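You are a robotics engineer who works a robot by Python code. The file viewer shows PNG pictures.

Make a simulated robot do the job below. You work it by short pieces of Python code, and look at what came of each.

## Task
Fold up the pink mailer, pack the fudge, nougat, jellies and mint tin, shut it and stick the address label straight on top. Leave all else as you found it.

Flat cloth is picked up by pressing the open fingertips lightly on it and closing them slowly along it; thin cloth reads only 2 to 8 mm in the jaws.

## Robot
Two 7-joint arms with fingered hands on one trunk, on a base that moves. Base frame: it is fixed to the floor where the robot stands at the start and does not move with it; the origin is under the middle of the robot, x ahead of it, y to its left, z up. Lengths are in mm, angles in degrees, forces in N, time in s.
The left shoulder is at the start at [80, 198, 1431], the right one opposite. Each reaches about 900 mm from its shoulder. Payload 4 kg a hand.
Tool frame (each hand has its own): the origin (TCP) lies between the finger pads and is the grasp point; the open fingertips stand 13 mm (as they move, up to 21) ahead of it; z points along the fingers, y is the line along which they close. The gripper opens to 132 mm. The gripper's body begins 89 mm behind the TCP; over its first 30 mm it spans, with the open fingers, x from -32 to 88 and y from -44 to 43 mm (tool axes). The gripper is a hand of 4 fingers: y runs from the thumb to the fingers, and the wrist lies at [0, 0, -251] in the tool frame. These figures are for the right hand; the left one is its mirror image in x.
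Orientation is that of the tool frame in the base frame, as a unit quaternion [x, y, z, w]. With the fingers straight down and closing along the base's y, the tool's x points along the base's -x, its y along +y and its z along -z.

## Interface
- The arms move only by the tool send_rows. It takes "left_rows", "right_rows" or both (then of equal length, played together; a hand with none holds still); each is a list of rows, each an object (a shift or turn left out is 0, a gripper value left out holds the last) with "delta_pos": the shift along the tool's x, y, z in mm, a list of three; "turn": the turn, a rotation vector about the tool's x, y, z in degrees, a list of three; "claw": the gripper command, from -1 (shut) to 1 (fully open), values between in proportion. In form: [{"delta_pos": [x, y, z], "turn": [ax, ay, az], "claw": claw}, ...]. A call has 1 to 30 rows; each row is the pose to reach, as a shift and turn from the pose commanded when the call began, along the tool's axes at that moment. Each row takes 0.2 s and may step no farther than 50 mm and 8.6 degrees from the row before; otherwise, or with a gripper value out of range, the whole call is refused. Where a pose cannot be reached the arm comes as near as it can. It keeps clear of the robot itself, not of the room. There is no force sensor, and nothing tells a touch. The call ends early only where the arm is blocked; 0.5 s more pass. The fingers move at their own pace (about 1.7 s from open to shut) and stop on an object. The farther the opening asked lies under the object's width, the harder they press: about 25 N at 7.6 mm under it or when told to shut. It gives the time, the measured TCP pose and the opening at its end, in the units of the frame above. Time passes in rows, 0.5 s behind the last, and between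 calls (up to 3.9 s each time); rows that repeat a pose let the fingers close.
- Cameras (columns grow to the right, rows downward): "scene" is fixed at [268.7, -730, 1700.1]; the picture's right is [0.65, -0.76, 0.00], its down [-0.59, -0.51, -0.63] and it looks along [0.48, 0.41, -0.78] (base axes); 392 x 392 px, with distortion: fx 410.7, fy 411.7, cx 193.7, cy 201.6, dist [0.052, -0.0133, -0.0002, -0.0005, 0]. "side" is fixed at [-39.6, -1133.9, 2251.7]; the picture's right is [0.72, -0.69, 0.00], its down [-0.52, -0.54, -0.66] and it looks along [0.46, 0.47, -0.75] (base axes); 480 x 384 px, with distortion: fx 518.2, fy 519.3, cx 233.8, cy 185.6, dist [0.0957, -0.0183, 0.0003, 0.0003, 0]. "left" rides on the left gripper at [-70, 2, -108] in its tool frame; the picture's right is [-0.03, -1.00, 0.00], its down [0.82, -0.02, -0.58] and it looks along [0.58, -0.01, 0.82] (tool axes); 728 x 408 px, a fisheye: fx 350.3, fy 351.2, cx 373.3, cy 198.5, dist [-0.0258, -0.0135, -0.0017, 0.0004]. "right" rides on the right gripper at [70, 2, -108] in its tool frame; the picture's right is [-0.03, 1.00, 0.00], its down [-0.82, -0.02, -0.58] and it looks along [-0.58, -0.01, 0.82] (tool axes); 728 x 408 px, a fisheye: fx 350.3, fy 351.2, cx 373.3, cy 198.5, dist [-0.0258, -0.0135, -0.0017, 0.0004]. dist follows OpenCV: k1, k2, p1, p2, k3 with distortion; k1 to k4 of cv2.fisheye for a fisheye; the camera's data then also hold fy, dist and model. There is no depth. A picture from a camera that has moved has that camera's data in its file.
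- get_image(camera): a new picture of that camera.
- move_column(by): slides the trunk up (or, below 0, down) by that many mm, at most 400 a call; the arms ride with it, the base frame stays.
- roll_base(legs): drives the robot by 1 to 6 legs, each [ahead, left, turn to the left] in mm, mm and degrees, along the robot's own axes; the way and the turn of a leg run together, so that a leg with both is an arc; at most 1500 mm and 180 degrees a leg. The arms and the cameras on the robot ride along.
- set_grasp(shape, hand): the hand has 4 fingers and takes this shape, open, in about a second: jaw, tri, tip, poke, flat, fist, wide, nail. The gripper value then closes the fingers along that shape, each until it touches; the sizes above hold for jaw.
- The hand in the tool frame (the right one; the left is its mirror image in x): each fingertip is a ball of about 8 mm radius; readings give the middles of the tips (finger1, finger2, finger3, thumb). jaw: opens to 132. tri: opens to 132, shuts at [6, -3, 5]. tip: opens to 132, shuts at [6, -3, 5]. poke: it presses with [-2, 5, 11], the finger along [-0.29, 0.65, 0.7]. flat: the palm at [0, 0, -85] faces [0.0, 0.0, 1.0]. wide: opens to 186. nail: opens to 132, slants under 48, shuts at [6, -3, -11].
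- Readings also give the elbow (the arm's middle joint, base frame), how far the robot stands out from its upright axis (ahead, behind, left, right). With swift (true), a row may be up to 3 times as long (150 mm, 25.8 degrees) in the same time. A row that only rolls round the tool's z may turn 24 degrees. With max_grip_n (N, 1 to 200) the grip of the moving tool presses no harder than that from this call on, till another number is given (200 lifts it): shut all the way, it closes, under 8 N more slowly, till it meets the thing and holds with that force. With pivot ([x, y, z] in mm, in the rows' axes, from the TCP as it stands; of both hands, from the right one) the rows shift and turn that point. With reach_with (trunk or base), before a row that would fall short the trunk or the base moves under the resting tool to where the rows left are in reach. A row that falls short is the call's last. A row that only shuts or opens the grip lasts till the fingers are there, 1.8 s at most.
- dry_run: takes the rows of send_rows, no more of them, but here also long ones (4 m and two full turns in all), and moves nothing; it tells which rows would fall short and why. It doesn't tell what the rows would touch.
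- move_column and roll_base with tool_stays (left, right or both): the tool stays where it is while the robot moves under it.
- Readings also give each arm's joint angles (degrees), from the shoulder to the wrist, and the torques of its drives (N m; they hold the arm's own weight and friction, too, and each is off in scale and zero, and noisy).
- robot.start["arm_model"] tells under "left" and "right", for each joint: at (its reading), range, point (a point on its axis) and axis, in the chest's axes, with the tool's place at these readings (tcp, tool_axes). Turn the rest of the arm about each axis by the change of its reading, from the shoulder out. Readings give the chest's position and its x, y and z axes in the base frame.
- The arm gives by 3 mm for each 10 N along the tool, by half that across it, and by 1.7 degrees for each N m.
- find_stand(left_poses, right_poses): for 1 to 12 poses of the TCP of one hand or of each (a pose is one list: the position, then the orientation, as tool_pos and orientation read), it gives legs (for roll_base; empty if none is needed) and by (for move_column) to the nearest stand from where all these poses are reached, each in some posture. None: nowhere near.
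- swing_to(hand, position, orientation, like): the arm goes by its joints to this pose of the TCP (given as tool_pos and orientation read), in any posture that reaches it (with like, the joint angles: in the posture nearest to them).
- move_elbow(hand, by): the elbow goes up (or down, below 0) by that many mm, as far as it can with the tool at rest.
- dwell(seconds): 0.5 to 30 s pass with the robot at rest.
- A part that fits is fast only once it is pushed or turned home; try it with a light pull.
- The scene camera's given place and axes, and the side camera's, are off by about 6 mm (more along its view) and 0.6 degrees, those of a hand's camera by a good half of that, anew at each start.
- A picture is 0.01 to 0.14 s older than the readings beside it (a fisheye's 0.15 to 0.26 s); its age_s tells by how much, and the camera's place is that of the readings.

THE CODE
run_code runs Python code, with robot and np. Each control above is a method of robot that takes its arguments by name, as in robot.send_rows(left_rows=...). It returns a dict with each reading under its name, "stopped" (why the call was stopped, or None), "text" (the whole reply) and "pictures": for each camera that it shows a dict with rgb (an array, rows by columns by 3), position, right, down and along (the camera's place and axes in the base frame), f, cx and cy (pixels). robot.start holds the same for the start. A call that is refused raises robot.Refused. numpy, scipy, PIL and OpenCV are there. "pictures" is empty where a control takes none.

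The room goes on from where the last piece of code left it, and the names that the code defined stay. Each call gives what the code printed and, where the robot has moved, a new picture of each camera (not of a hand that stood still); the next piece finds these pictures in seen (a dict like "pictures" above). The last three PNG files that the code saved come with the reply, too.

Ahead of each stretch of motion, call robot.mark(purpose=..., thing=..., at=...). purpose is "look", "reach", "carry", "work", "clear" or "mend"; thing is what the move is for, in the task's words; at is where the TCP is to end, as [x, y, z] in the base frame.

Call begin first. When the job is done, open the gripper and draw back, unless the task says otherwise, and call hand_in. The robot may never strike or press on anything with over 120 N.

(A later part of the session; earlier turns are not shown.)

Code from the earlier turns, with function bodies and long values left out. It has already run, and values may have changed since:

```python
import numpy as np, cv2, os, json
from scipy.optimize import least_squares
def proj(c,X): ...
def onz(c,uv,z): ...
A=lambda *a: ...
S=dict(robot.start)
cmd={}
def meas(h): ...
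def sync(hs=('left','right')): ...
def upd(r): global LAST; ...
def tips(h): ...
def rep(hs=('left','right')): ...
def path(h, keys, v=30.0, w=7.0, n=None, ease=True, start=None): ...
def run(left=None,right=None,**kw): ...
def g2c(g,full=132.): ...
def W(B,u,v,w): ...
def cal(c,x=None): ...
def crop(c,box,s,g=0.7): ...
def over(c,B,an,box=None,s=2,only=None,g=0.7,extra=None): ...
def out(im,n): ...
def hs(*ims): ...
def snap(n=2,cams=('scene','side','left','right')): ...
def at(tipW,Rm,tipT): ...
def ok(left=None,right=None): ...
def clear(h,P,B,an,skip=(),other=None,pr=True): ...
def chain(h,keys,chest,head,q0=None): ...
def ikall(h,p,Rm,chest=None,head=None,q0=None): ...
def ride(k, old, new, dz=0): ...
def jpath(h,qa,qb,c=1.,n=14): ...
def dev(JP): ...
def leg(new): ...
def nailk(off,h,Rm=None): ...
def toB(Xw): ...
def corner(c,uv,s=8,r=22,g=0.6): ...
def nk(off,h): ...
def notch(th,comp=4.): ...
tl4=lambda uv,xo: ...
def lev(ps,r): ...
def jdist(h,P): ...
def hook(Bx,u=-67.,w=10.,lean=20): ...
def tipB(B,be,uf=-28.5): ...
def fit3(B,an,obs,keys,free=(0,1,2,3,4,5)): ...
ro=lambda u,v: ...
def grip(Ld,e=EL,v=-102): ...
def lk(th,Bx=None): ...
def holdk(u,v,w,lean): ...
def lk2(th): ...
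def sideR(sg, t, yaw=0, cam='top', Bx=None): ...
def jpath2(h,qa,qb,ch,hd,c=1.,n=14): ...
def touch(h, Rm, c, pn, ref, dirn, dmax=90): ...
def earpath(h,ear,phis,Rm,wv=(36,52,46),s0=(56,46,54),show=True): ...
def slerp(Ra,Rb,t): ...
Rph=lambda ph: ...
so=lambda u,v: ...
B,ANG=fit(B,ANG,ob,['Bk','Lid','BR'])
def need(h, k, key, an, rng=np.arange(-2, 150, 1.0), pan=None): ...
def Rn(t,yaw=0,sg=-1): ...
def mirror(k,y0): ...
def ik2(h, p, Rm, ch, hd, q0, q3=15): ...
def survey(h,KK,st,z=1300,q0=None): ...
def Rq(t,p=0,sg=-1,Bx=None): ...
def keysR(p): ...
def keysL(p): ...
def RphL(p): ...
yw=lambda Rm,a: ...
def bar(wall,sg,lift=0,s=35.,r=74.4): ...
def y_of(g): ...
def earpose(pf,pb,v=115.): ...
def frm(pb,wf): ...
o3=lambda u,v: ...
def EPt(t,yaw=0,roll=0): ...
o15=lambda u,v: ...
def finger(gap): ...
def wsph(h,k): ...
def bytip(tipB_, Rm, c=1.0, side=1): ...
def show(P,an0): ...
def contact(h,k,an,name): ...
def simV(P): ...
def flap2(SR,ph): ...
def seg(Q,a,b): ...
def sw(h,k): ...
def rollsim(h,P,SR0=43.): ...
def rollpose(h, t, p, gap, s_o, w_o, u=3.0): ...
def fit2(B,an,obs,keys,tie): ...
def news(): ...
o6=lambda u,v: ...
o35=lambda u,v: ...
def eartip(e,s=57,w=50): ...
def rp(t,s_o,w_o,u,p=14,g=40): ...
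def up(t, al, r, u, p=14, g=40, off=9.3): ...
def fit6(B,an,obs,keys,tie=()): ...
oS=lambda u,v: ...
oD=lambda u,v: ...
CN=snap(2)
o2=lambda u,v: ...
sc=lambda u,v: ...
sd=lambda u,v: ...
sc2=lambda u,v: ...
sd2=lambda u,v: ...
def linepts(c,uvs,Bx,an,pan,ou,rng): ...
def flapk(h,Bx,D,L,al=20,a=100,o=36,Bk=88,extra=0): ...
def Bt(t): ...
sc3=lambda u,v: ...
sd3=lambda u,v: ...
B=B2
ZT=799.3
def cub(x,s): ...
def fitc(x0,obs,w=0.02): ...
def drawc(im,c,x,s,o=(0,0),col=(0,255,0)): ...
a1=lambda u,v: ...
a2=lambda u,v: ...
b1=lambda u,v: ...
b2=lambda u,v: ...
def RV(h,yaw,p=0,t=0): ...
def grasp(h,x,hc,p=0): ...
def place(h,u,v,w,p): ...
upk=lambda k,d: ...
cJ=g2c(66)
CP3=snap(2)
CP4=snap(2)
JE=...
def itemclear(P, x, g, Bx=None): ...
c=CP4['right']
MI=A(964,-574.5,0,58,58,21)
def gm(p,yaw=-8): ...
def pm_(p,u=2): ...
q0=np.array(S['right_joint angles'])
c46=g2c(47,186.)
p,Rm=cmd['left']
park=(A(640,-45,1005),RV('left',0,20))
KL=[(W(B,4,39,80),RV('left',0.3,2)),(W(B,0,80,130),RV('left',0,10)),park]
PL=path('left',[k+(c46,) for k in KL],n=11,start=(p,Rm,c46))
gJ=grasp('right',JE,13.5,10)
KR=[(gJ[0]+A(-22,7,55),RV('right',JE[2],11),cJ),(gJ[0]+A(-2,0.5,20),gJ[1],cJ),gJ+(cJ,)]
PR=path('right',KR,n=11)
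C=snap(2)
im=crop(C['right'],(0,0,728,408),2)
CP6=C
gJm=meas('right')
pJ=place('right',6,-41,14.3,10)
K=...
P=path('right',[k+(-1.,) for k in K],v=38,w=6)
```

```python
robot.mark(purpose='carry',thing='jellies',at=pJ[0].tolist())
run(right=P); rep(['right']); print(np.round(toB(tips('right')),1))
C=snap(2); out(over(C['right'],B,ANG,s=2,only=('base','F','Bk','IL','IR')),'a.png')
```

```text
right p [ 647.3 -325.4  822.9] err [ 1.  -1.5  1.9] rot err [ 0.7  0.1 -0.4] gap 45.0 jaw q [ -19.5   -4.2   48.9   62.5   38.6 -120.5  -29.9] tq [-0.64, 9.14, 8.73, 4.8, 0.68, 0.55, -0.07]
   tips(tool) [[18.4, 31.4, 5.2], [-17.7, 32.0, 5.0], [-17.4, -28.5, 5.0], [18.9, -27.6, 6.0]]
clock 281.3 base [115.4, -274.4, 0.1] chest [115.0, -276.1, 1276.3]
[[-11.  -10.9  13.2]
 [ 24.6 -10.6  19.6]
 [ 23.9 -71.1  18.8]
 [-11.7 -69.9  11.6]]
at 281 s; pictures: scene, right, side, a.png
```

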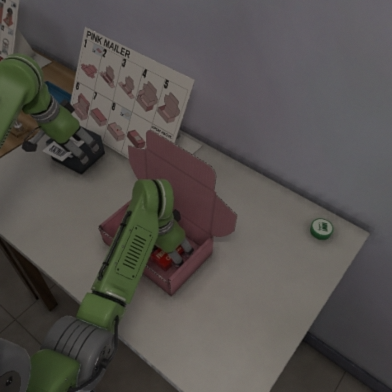

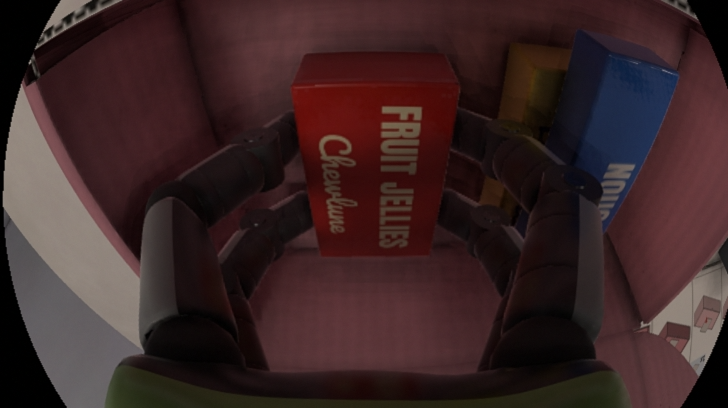

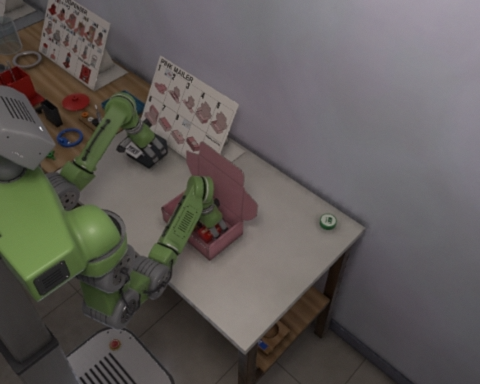

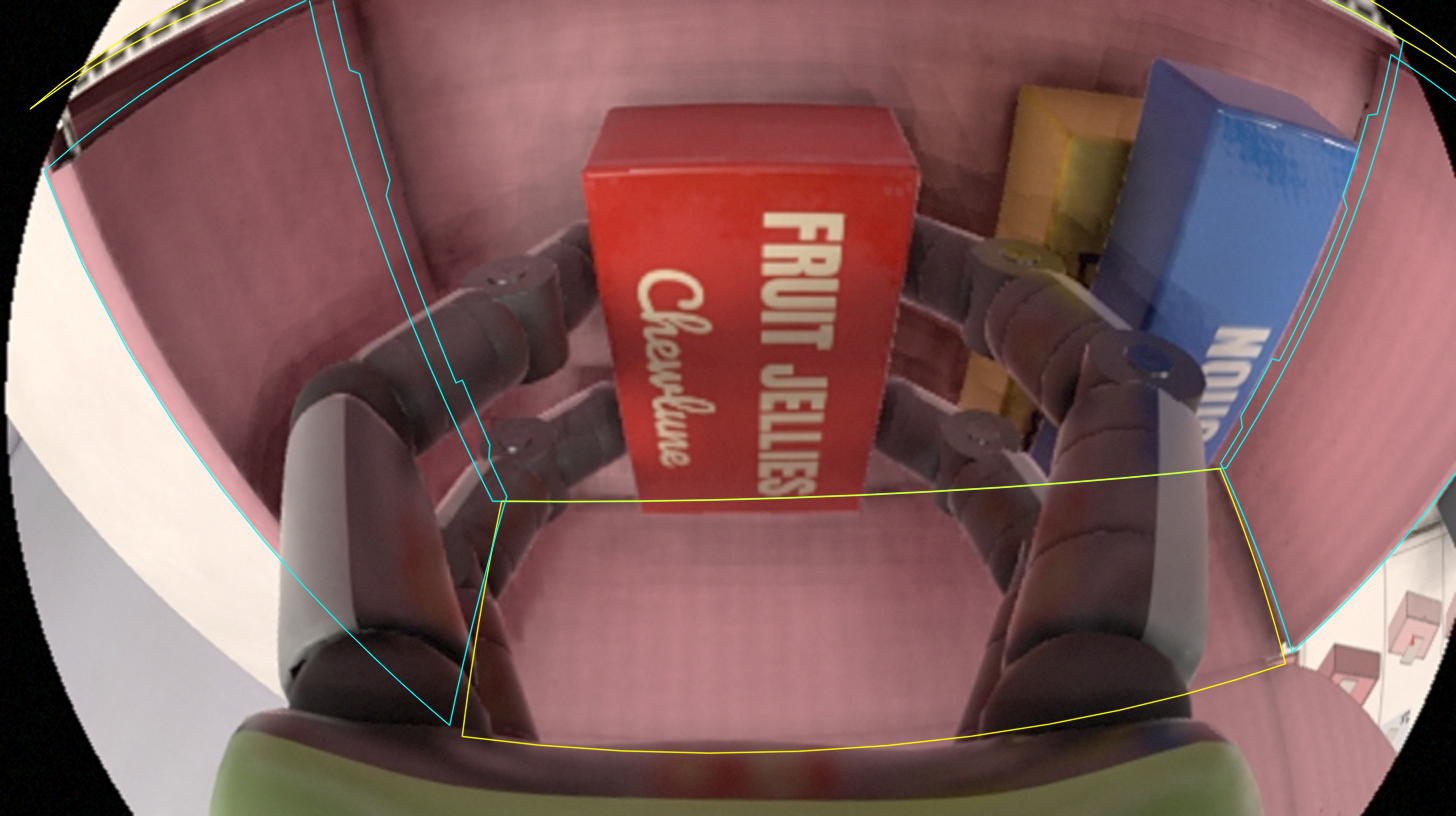

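```python
c56=g2c(56); cM=g2c(78)
p,Rm=cmd['right']
gM=gm(45); preM=(gM[0]+A(-22,3,38+97),gM[1])
K=[(W(B,3,-42,70),RV('right',0.3,11)),(W(B,-6,-75,115),RV('right',0,14)),(A(655,-495,935),RV('right',-4,19)),(A(780,-558,950),RV('right',-8,32)),preM]
P=path('right',[k+(c56,) for k in K],v=42,w=6,start=(p,Rm,c56))
P=[(a,b,c56 if i<10 else cM) for i,(a,b,c) in enumerate(P)]
print([np.round(o[0][[0,1,2,3,5]]).astype(int).tolist() for o in chain('right',[k[:2] for k in P],None,None)])
clear('right',P,B,ANG,skip=('base',)); print(ok(right=P))
robot.mark(purpose='clear',thing='jellies',at=W(B,-6,-75,115).tolist())
run(right=[(p,Rm,c56)]); print(S['right_finger_gap']); assert S['right_finger_gap']>52
robot.mark(purpose='reach',thing='mint tin',at=gM[0].tolist())
assert run(right=P); rep()
z0=S['chest position'][2]
print(meas('left')[0],meas('right')[0],z0)
```

```text
[[-20, -4, 50, 62, -122], [-20, -5, 54, 63, -126], [-19, -8, 60, 65, -133], [-16, -13, 65, 69, -137], [-11, -15, 65, 73, -137], [-4, -16, 64, 75, -136], [2, -14, 63, 76, -134], [5, -12, 59, 77, -129], [7, -5, 54, 74, -122], [8, 3, 49, 70, -113], [8, 11, 44, 65, -104], [8, 18, 38, 60, -96], [8, 26, 32, 54, -87], [8, 35, 26, 48, -77], [8, 41, 20, 42, -70], [7, 44, 18, 40, -67]]
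right IR:5 IR:15 IR:21 TR:25 TR:42 TR:38 DR:47 DR:38 DR:26 DR:31 DR:43 DR:67 DR:82 DR:95 DR:108 DR:113
every row is in reach
55.5
left p [ 639.   -43.1 1005.1] err [-1.   1.9  0.1] rot err [ 0.5  0.2 -0.1] gap 46.8 wide q [   5.2  -29.2   96.4   57.7   50.2 -132.4  -46.2] tq [1.04, 7.78, 8.26, 3.42, 0.27, 0.19, 0.06]
   tips(tool) [[-18.1, 31.3, 5.5], [17.8, 30.1, 5.5], [18.1, -30.9, 4.7], [-18.1, -31.4, 5.0]]
right p [ 952.  -573.2  960.9] err [ 0.9 -0.4 -0.7] rot err [ 0.1  0.5 -0.2] gap 78.0 jaw q [  7.4  43.2  18.6  41.2  18.2 -68.4 -70.4] tq [0.5, 19.09, 12.87, 7.58, 0.23, 0.59, -0.07]
   tips(tool) [[18.7, 46.9, 5.5], [-17.5, 47.0, 4.9], [-18.3, -47.2, 5.0], [19.3, -46.6, 6.2]]
clock 286.9 base [115.4, -274.4, 0.1] chest [117.1, -274.8, 1276.8]
[ 639.   -43.1 1005.1] [ 952.  -573.2  960.9] 1276.8
at 287 s; pictures: scene, right, side
```

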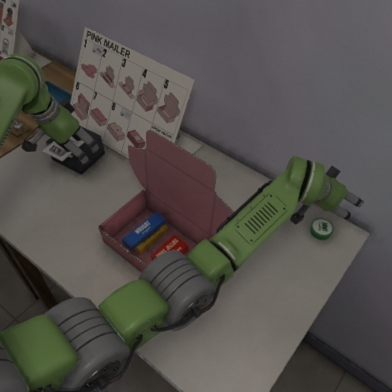

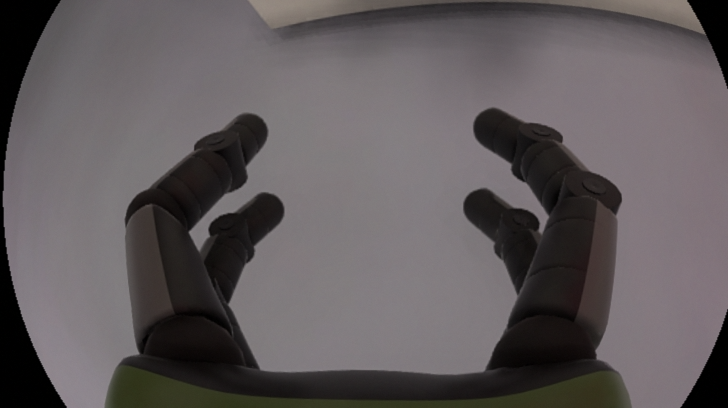

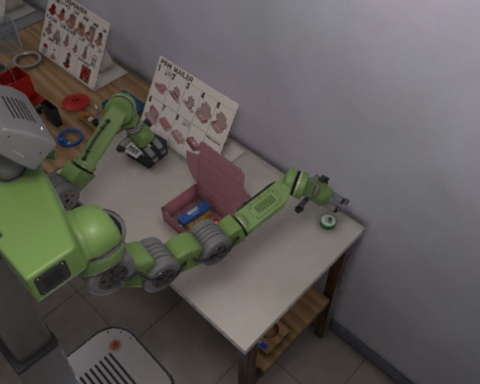

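```python
upd(robot.move_column(by=-100)); sync(); rep(); news()
C=snap(2); im=crop(C['right'],(0,0,728,408),2); drawc(im,C['right'],MI,2); out(im,'a.png')
P1=path('right',[(gM[0]+A(-8,1,12),gM[1],cM),gM+(cM,)],v=13,w=4); print(ok(right=P1))
```

```text
left p [638.3 -42.8 907.2] err [0. 0. 0.] rot err [0. 0. 0.] gap 46.8 wide q [   5.2  -28.6   95.3   58.6   50.7 -133.2  -45.7] tq [0.99, 7.19, 8.06, 4.14, 0.11, 0.23, 0.08]
   tips(tool) [[-18.1, 31.3, 5.5], [17.8, 30.1, 5.5], [18.1, -30.9, 4.7], [-18.1, -31.4, 5.0]]
right p [ 952.3 -572.8  861.7] err [0. 0. 0.] rot err [0. 0. 0.] gap 78.0 jaw q [  7.5  44.6  14.6  44.9  18.6 -69.5 -70.1] tq [0.77, 19.48, 12.41, 7.53, 0.09, 0.73, -0.15]
   tips(tool) [[18.7, 46.9, 5.5], [-17.5, 47.0, 4.9], [-18.3, -47.2, 5.0], [19.3, -46.6, 6.2]]
clock 288.6 base [115.5, -274.4, 0.1] chest [116.8, -275.5, 1177.8]
[]
every row is in reach
at 289 s; pictures: scene, right, left, side, a.png
```

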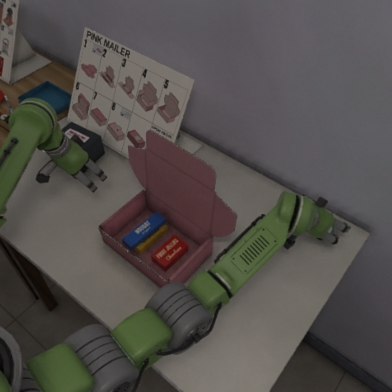

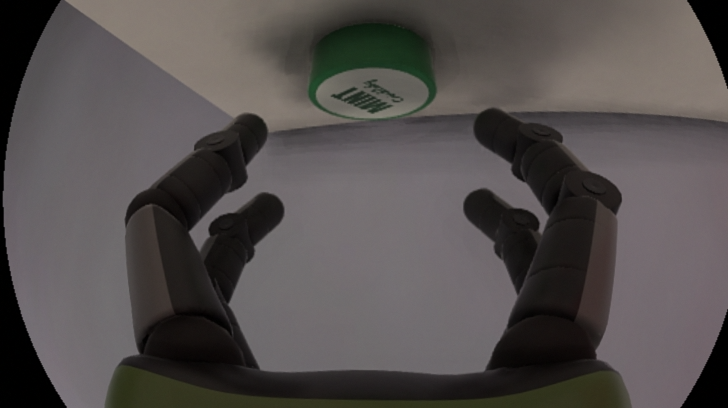

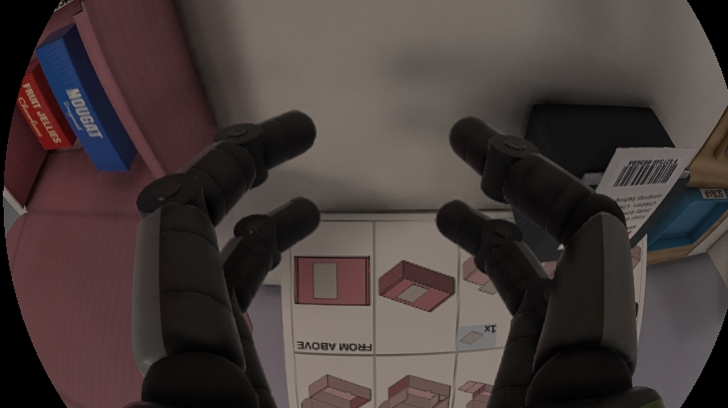

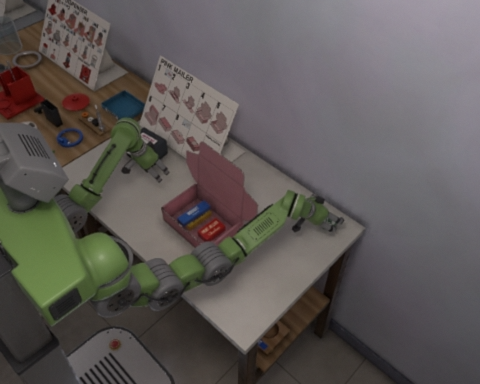

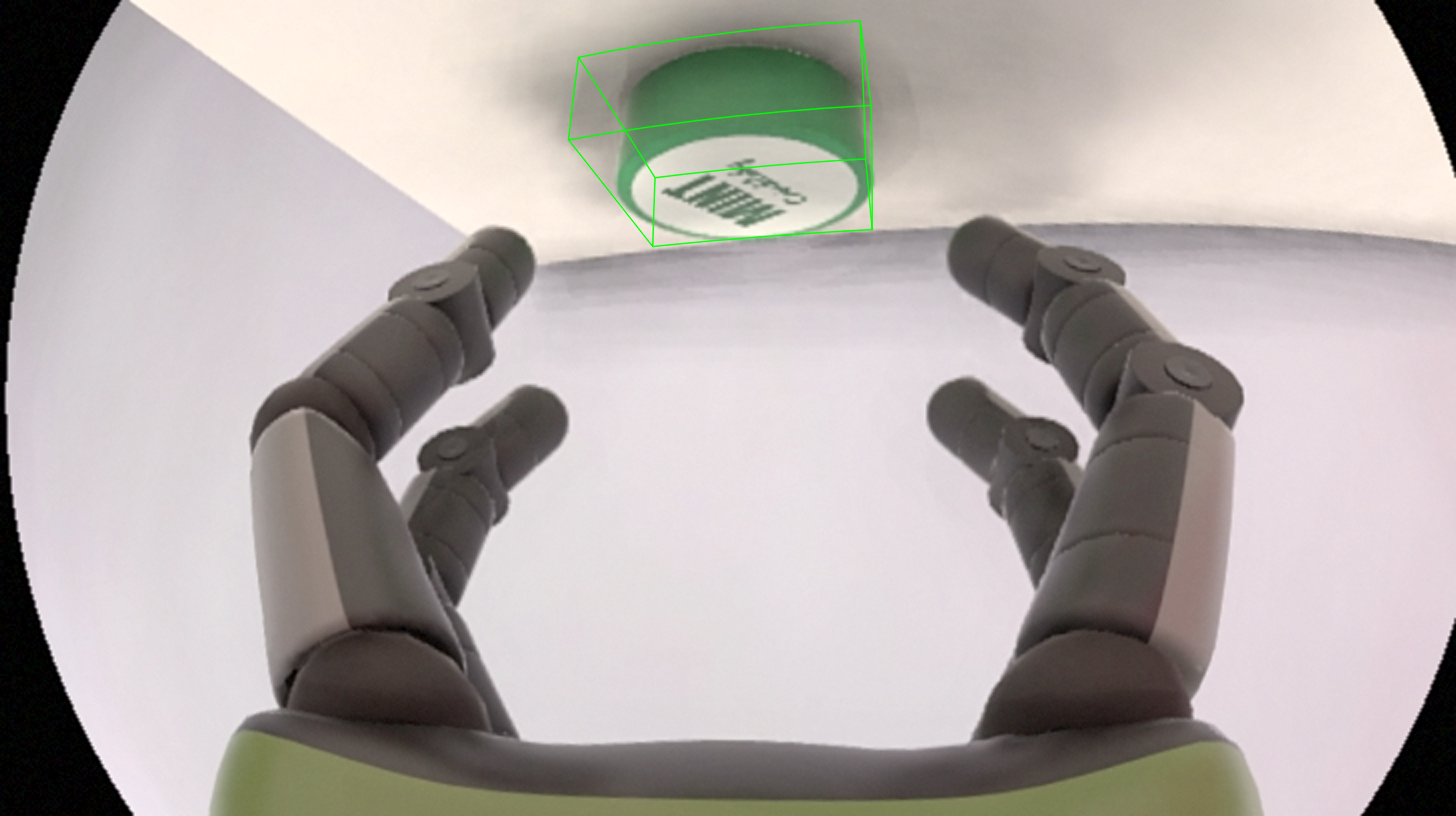

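```python
CP7=C
def ring(x,r,z): t=np.linspace(0,2*np.pi,360); return np.c_[x[0]+r*np.cos(t),x[1]+r*np.sin(t),np.full(360,ZT+z)]
def res(x):
    o=[]
    for c,pts in((CP7['right'],dict(bot=[(742,45),(660,68),(830,66)],top=[(616,185),(874,180),(755,239),(650,228),(850,220)])),(CP6['right'],dict(bot=[(865,573),(800,592),(920,588)],top=[(782,660),(943,645),(860,688)]))):
        for k,z in(('bot',0),('top',x[3])):
            uv=proj(cal(c),ring(x,x[2],z)); o+=[np.linalg.norm(uv-o2(*p),axis=1).min() for p in pts[k]]
    return np.array(o)
s=least_squares(res,[965,-573,28,21],diff_step=1e-3,x_scale=1); print(s.x,np.round(s.fun,1))
MI=A(s.x[0],s.x[1],0,2*s.x[2],2*s.x[2],s.x[3])
im=crop(CP7['right'],(260,0,500,160),4)
for z in(0,MI[5]): cv2.polylines(im,[np.round(((proj(cal(CP7['right']),ring(MI,MI[3]/2,z))-A(260,0)+.5)*4-.5)*16).astype(np.int32)],True,(255,255,0),1,cv2.LINE_AA,4)
out(im,'a.png')
```

```text
[ 968.7 -574.2   29.    20.5] [0.7 1.  0.6 0.8 0.8 1.4 1.2 1.3 0.3 0.8 2.8 0.1 0.5 1.4]
at 289 s; pictures: a.png
```

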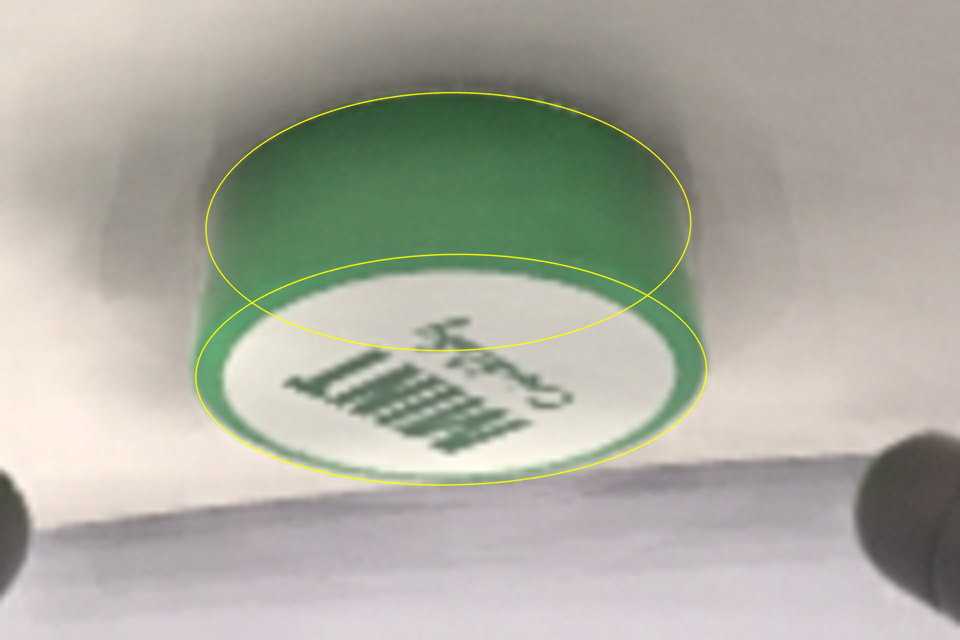

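```python
MI[0]=967.5
RM=RV('right',-8,45); gM=(at(A(MI[0],MI[1],ZT+11),RM,(18.7,0,5.5)),RM)
P1=path('right',[(gM[0]+A(-8,1,12),gM[1],cM),gM+(cM,)],v=13,w=4); r=ok(right=P1); print(r); assert 'every row' in r
robot.mark(purpose='reach',thing='mint tin',at=gM[0].tolist())
run(right=P1+[gM+(-1.,)],max_grip_n=15); rep(['right']); print(tips('right'))
C=snap(2,('right',)); out(crop(C['right'],(0,0,728,408),2),'a.png')
```

```text
every row is in reach
right p [ 977.6 -574.6  826.4] err [ 0.9  0.9 -1. ] rot err [-0.  -0.2 -0.1] gap 54.5 jaw q [  7.4  56.    3.8  32.3  13.9 -54.6 -74.5] tq [1.14, 19.59, 11.74, 7.24, 0.04, 0.47, -0.14]
   tips(tool) [[17.9, 36.4, 5.0], [-18.0, 34.7, 4.8], [-17.8, -33.9, 5.1], [19.3, -36.1, 4.4]]
clock 290.8 base [115.4, -274.4, 0.1] chest [117.0, -275.4, 1177.8]
[[ 973.7 -537.3  810.2]
 [ 998.4 -542.5  835.8]
 [ 988.8 -610.4  835.4]
 [ 962.1 -608.9  809.6]]
at 291 s; pictures: scene, right, side, a.png
```

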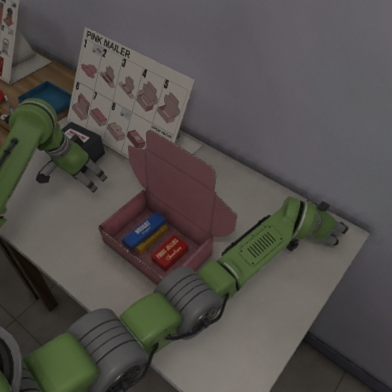

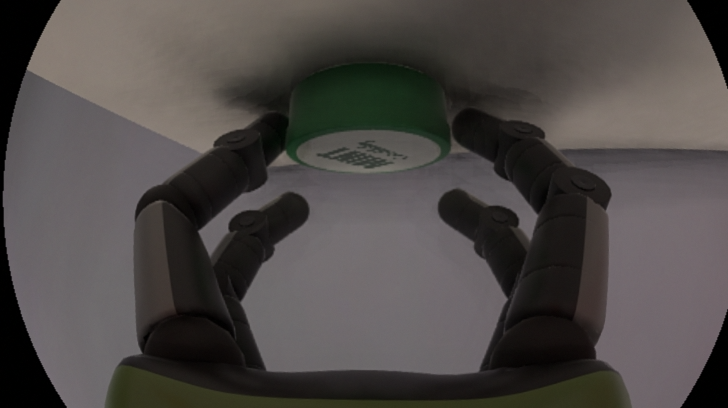

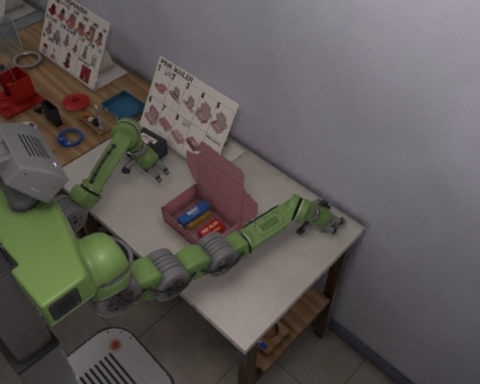

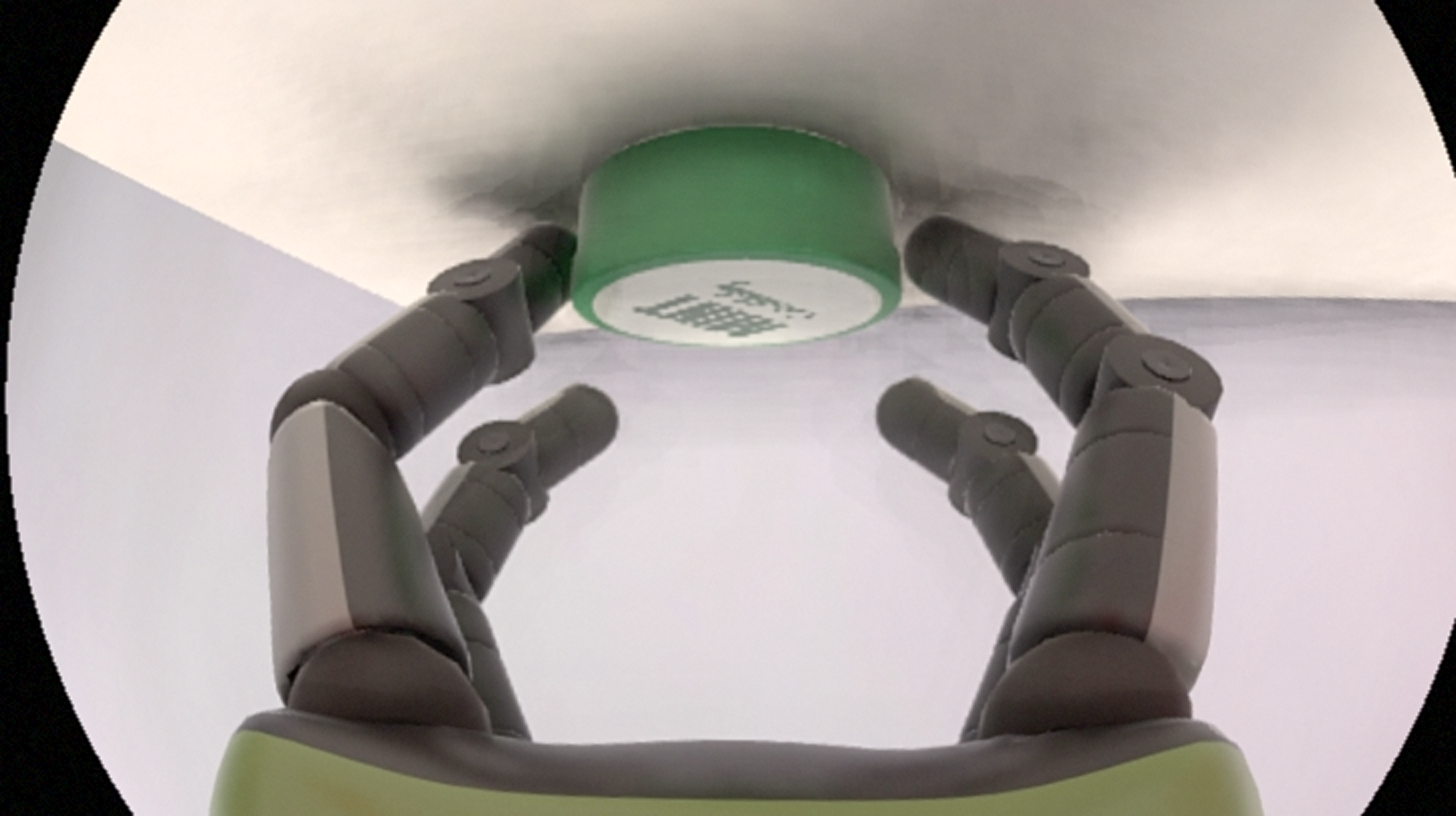

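```python
upd(robot.dwell(seconds=0.5)); rep(['right'])
C=snap(2,('right',)); out(crop(C['right'],(180,20,560,260),4),'a.png')
```

```text
right p [ 977.6 -574.5  826.5] err [ 0.9  1.  -0.9] rot err [ 0.2 -0.2  0. ] gap 47.8 jaw q [  7.4  56.    3.8  32.3  13.9 -54.6 -74.5] tq [1.01, 19.4, 11.83, 7.16, -0.01, 0.43, -0.13]
   tips(tool) [[17.4, 35.5, 4.4], [-17.9, 25.5, 5.7], [-18.3, -25.6, 4.8], [19.3, -36.1, 4.4]]
clock 291.4 base [115.4, -274.4, 0.1] chest [116.9, -275.4, 1177.8]
at 291 s; pictures: scene, right, side, a.png
```

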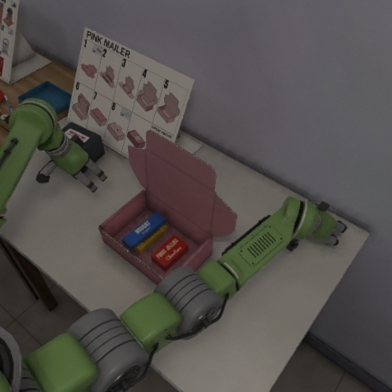

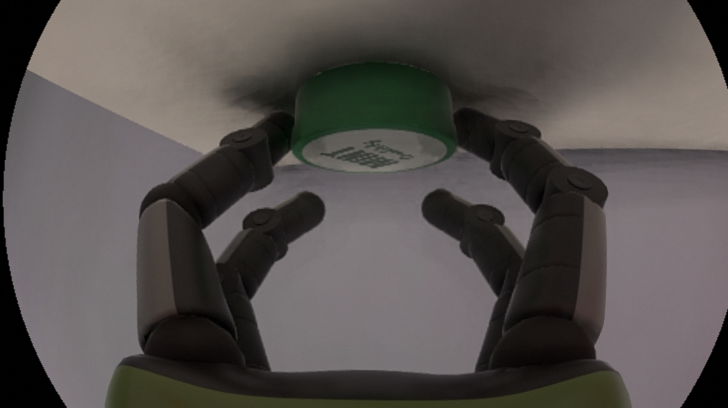

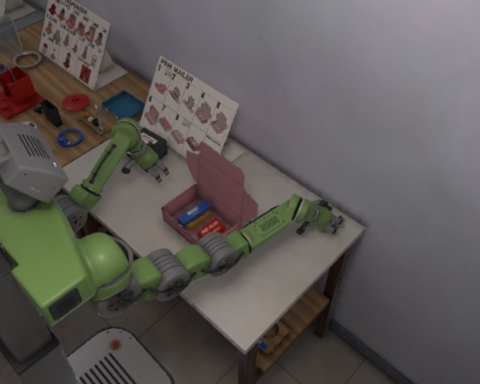

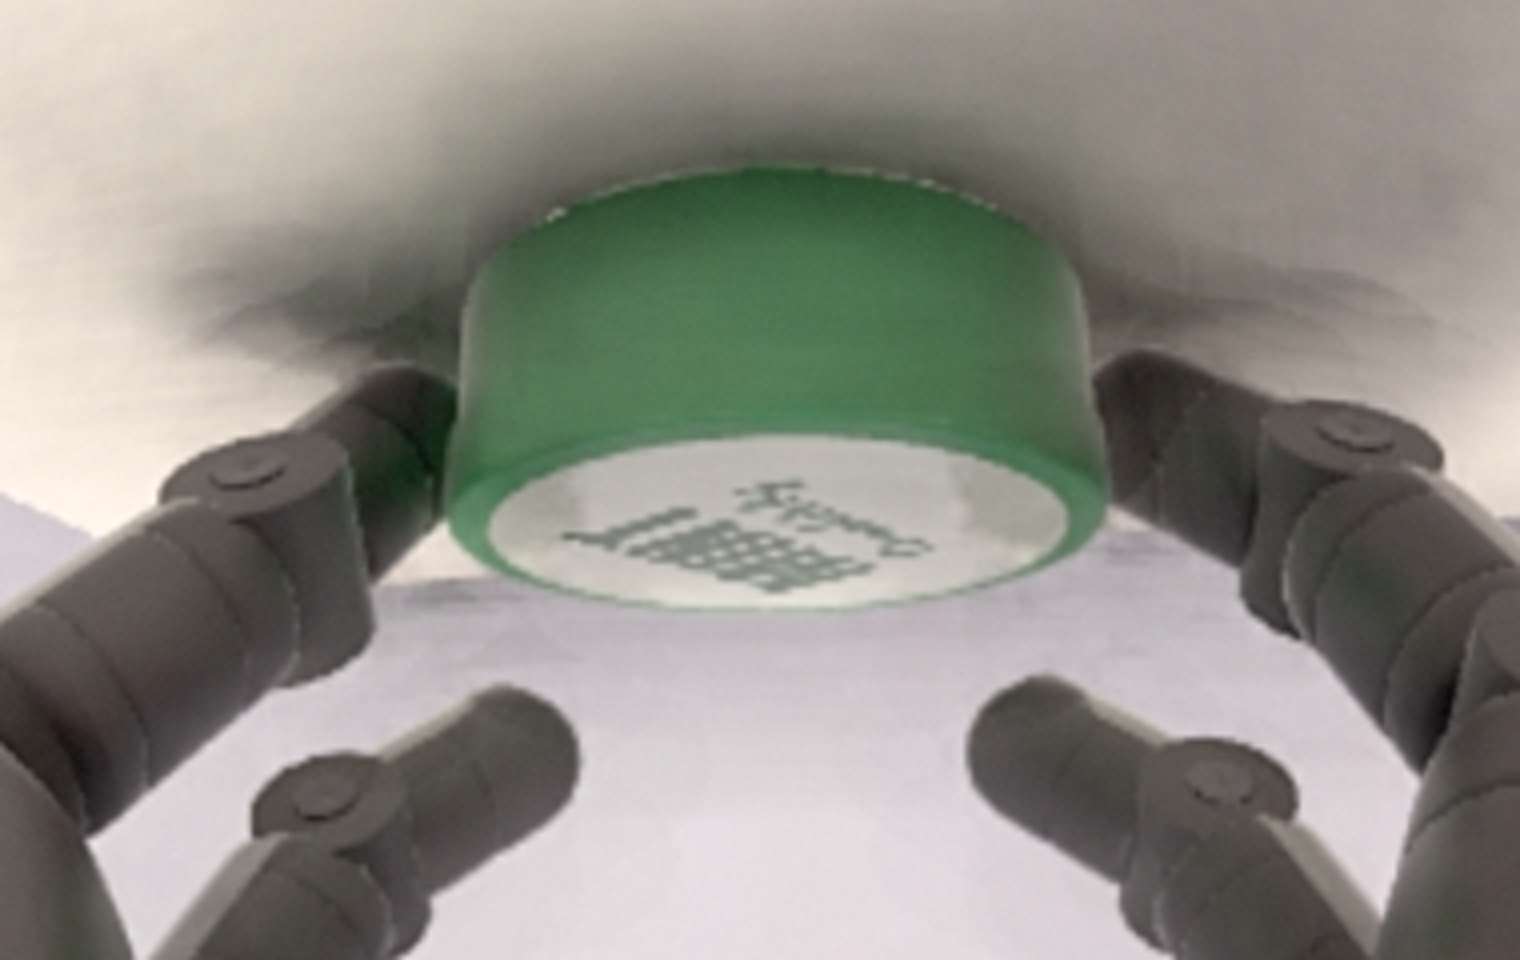

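```python
gMm=meas('right'); tinT=(A(MI[0],MI[1],ZT+10.2)-gMm[0])@gMm[1]; pinchH=tips('right')[[0,3],2].mean()-ZT; print(pinchH)
P=path('right',[(gM[0]+A(-6,1,14),gM[1],-1.),(gM[0]+A(-45,6,30),gM[1],-1.)],n=4)
robot.mark(purpose='carry',thing='mint tin',at=pm_(45)[0].tolist())
run(right=P); rep(['right'])
tl=np.array(S['right_fingertips']); assert tl[0,1]-tl[3,1]>66
upd(robot.move_column(by=220)); sync(); rep(); news()
C=snap(2); out(crop(C['right'],(180,20,560,260),4),'a.png')
```

```text
11.087358818940174
right p [ 930.7 -568.5  855.2] err [-1.   1.  -2.2] rot err [ 0.  -0.3 -0.2] gap 35.2 jaw q [  7.3  36.8  19.2  51.1  19.5 -72.7 -68.9] tq [0.5, 18.3, 11.98, 7.36, 0.15, 0.72, -0.12]
   tips(tool) [[17.4, 35.5, 4.4], [-18.6, 6.8, 5.9], [-18.7, -7.8, 5.8], [19.3, -36.1, 4.4]]
clock 292.7 base [115.4, -274.4, 0.1] chest [116.8, -275.5, 1177.8]
left p [ 639.9  -44.  1124. ] err [0. 0. 0.] rot err [0. 0. 0.] gap 46.8 wide q [   5.1  -28.8   95.8   58.3   50.6 -133.2  -45.7] tq [1.34, 7.33, 8.5, 3.15, 0.32, 0.04, 0.15]
   tips(tool) [[-18.1, 31.3, 5.5], [17.8, 30.1, 5.5], [18.1, -30.9, 4.7], [-18.1, -31.4, 5.0]]
right p [ 931.2 -568.8 1075.4] err [0. 0. 0.] rot err [0. 0. 0.] gap 0.1 jaw q [  7.4  36.3  20.8  50.1  19.6 -72.8 -68.9] tq [0.92, 17.89, 12.73, 8.13, 0.22, 0.65, -0.07]
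   tips(tool) [[18.0, 6.8, 5.7], [-17.8, 5.2, 5.3], [-18.1, -4.8, 5.5], [19.0, -2.9, 4.6]]
clock 296.1 base [115.4, -274.4, 0.1] chest [117.8, -275.6, 1395.7]
[]
at 296 s; pictures: scene, right, left, side, a.png
```

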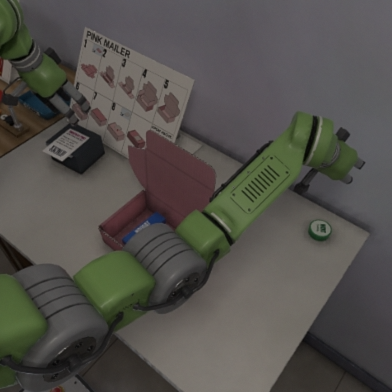

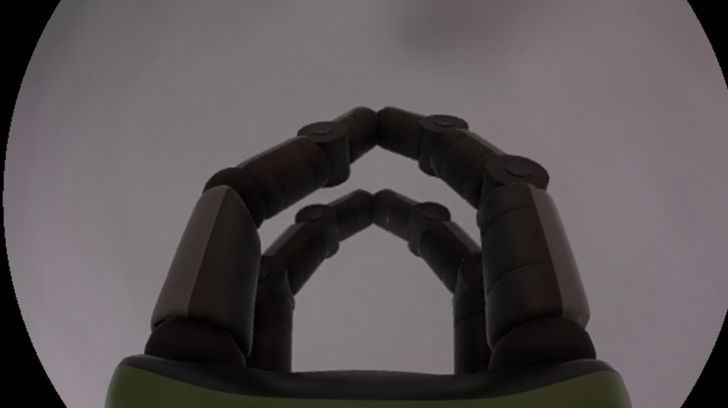

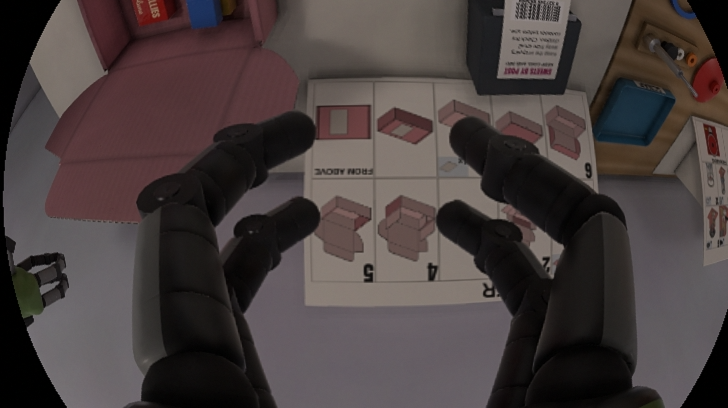

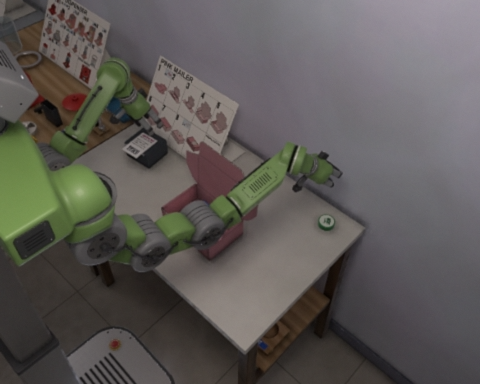

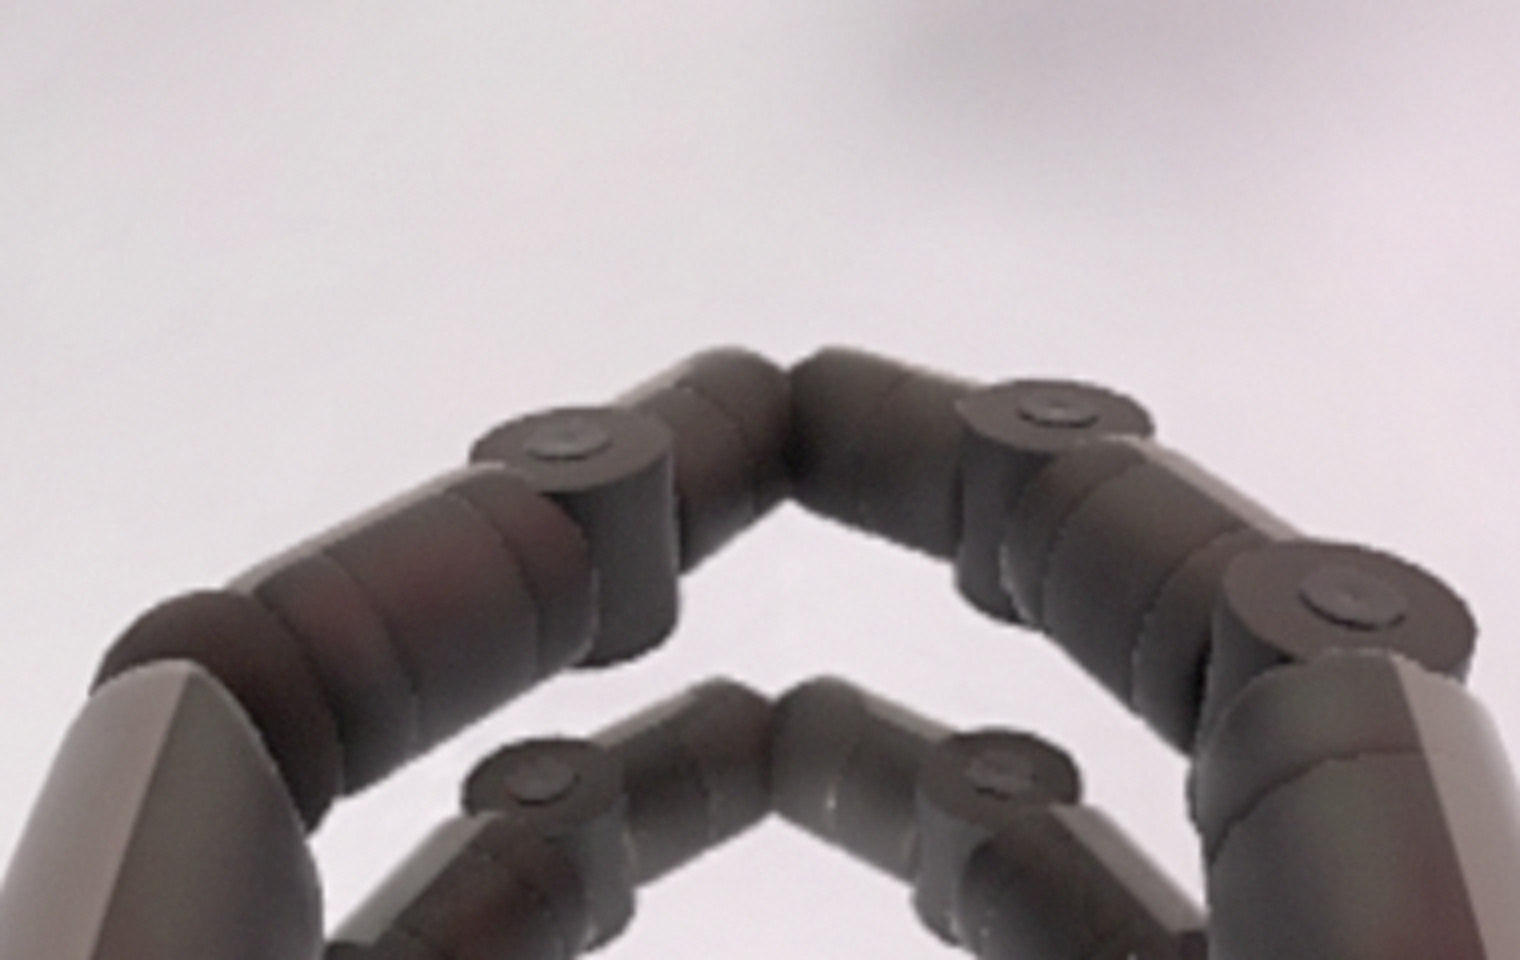

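```python
CP8=C
def centre(c,box):
    im=c['rgb'][box[1]:box[3],box[0]:box[2]].astype(float); g=np.clip(im[...,1]-im[...,0]-6,0,None); yy,xx=np.mgrid[box[1]:box[3],box[0]:box[2]]
    return A((g*xx).sum()/g.sum(),(g*yy).sum()/g.sum())
for cam,box in(('scene',(303,213,338,246)),('side',(314,210,342,236))):
    print(onz(cal(CP8[cam]),centre(CP8[cam],box),ZT+12)-onz(cal(CN[cam]),centre(CN[cam],box),ZT+12))
p,Rm=cmd['right']
robot.mark(purpose='mend',thing='mint tin: grasp it again',at=(gM[0]+A(-8,0,0)).tolist())
run(right=[(p+A(5,-1,2),Rm,cM),(p+A(10,-2,4),Rm,cM)],max_grip_n=25)
upd(robot.move_column(by=-218)); sync(); rep(['right']); news()
C=snap(2,('right',)); out(crop(C['right'],(0,0,728,408),2),'a.png')
```

```text
[-7.8  1.7  0. ]
[-6.8  1.7  0. ]
right p [ 941.  -571.8  863.5] err [0. 0. 0.] rot err [0. 0. 0.] gap 78.1 jaw q [  7.4  39.8  18.1  48.2  19.2 -71.4 -69.5] tq [0.7, 18.83, 12.31, 7.6, 0.08, 0.72, -0.11]
   tips(tool) [[18.0, 46.6, 4.3], [-18.2, 46.9, 4.7], [-17.5, -46.7, 4.5], [18.9, -47.4, 6.2]]
clock 300.2 base [115.5, -274.4, 0.1] chest [117.7, -275.3, 1179.8]
[]
at 300 s; pictures: scene, right, left, side, a.png
```

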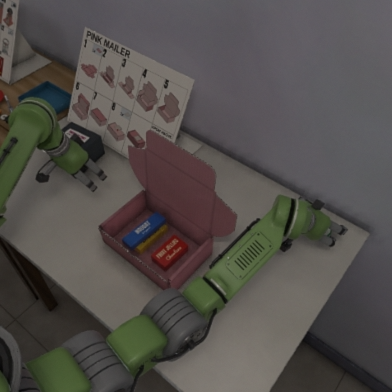

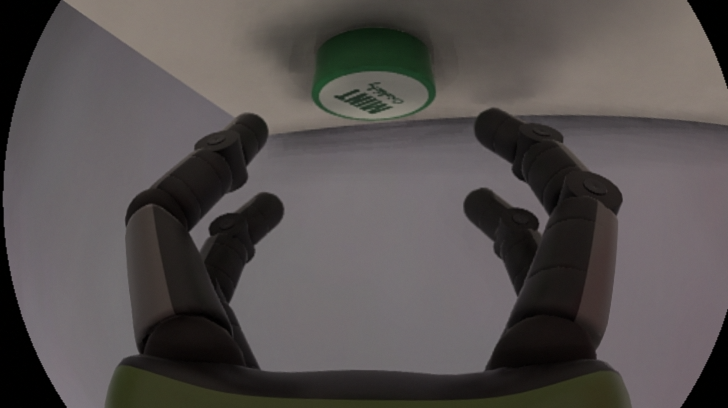

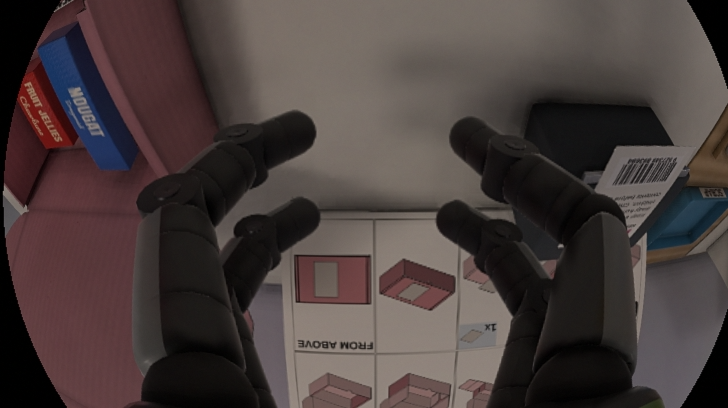

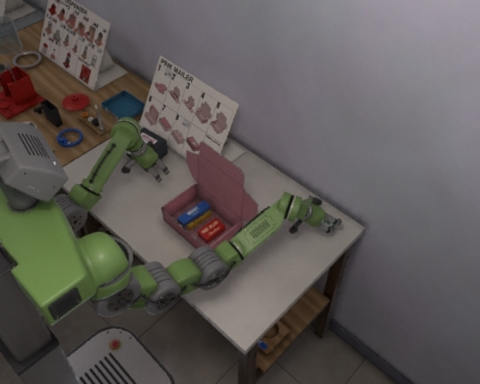

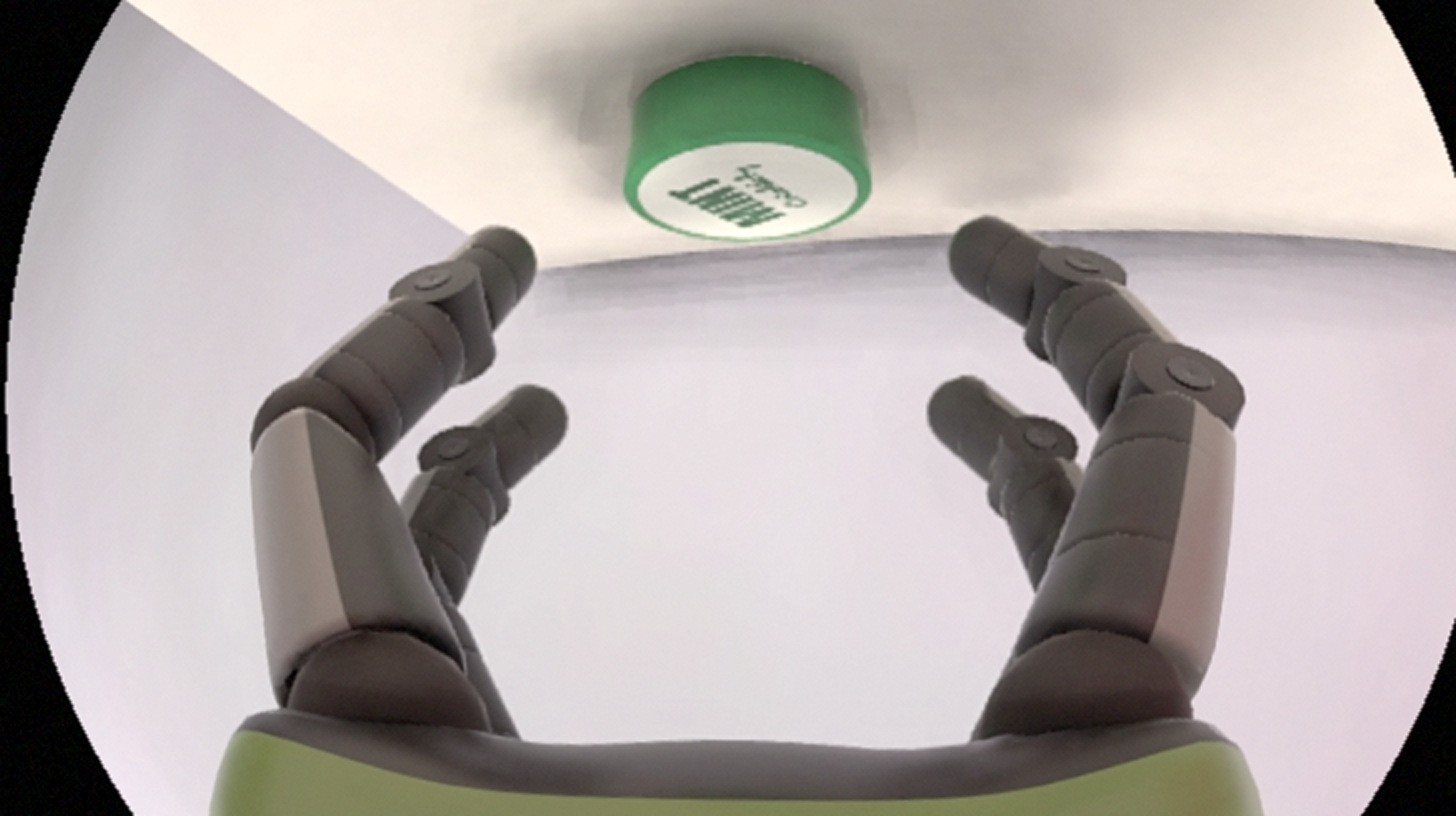

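```python
def res(x):
    o=[]
    for k,z,pts in(('bot',0,[(745,55),(665,76),(830,73)]),('top',20.5,[(623,190),(872,184),(750,241),(655,229),(848,222)])):
        uv=proj(cal(C['right']),ring(x,x[2],z)); o+=[np.linalg.norm(uv-o2(*p),axis=1).min() for p in pts]
    return np.array(o)
s=least_squares(res,[960,-572,28.5],diff_step=1e-3); print(s.x,np.round(s.fun,1))
MI[:2]=s.x[0]-1.5,s.x[1]+0.7
RM=RV('right',-8,44); gM=(at(A(MI[0]-0.8,MI[1]-0.8,ZT+11.3),RM,(18.7,0,5.5)),RM)
P1=path('right',[(gM[0]+A(-8,1,12),gM[1],cM),gM+(cM,)],v=13,w=4); r=ok(right=P1); assert 'every row' in r
run(right=P1+[gM+(-1.,)],max_grip_n=25); rep(['right'])
for i in range(4):
    tl=np.array(S['right_fingertips'])
    if tl[1,1]-tl[2,1]<14.5 and i>0: break
    upd(robot.dwell(seconds=0.8)); print(S['clock'],S['right_fingertips'])
print(tips('right'))
C=snap(2,('right',)); out(crop(C['right'],(180,20,560,260),4),'a.png')
```

```text
[ 961.6 -572.7   28.9] [0.3 0.8 0.1 0.7 0.4 1.3 0.6 0.5]
right p [ 967.2 -573.5  824.9] err [-1.6  0.6 -2.6] rot err [ 0.3  0.1 -0.1] gap 51.1 jaw q [  7.4  52.6   7.   34.3  15.2 -58.3 -73.4] tq [0.7, 19.46, 11.9, 7.33, 0.26, 0.51, -0.13]
   tips(tool) [[17.5, 34.7, 5.4], [-18.4, 28.8, 6.4], [-18.0, -28.1, 5.4], [17.7, -36.1, 4.9]]
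clock 302.9 base [115.4, -274.4, 0.1] chest [117.8, -275.3, 1179.8]
303.7 [[17.5, 34.7, 5.4], [-18.2, 15.6, 6.0], [-17.9, -17.2, 5.5], [17.7, -36.1, 4.9]]
304.5 [[18.1, 33.8, 5.0], [-18.4, 5.5, 6.4], [-17.4, -8.0, 5.5], [17.7, -36.1, 4.9]]
[[ 962.4 -538.6  809. ]
 [ 985.5 -570.6  833.1]
 [ 982.3 -583.8  832.9]
 [ 952.9 -607.8  808.9]]
at 304 s; pictures: scene, right, side, a.png
```

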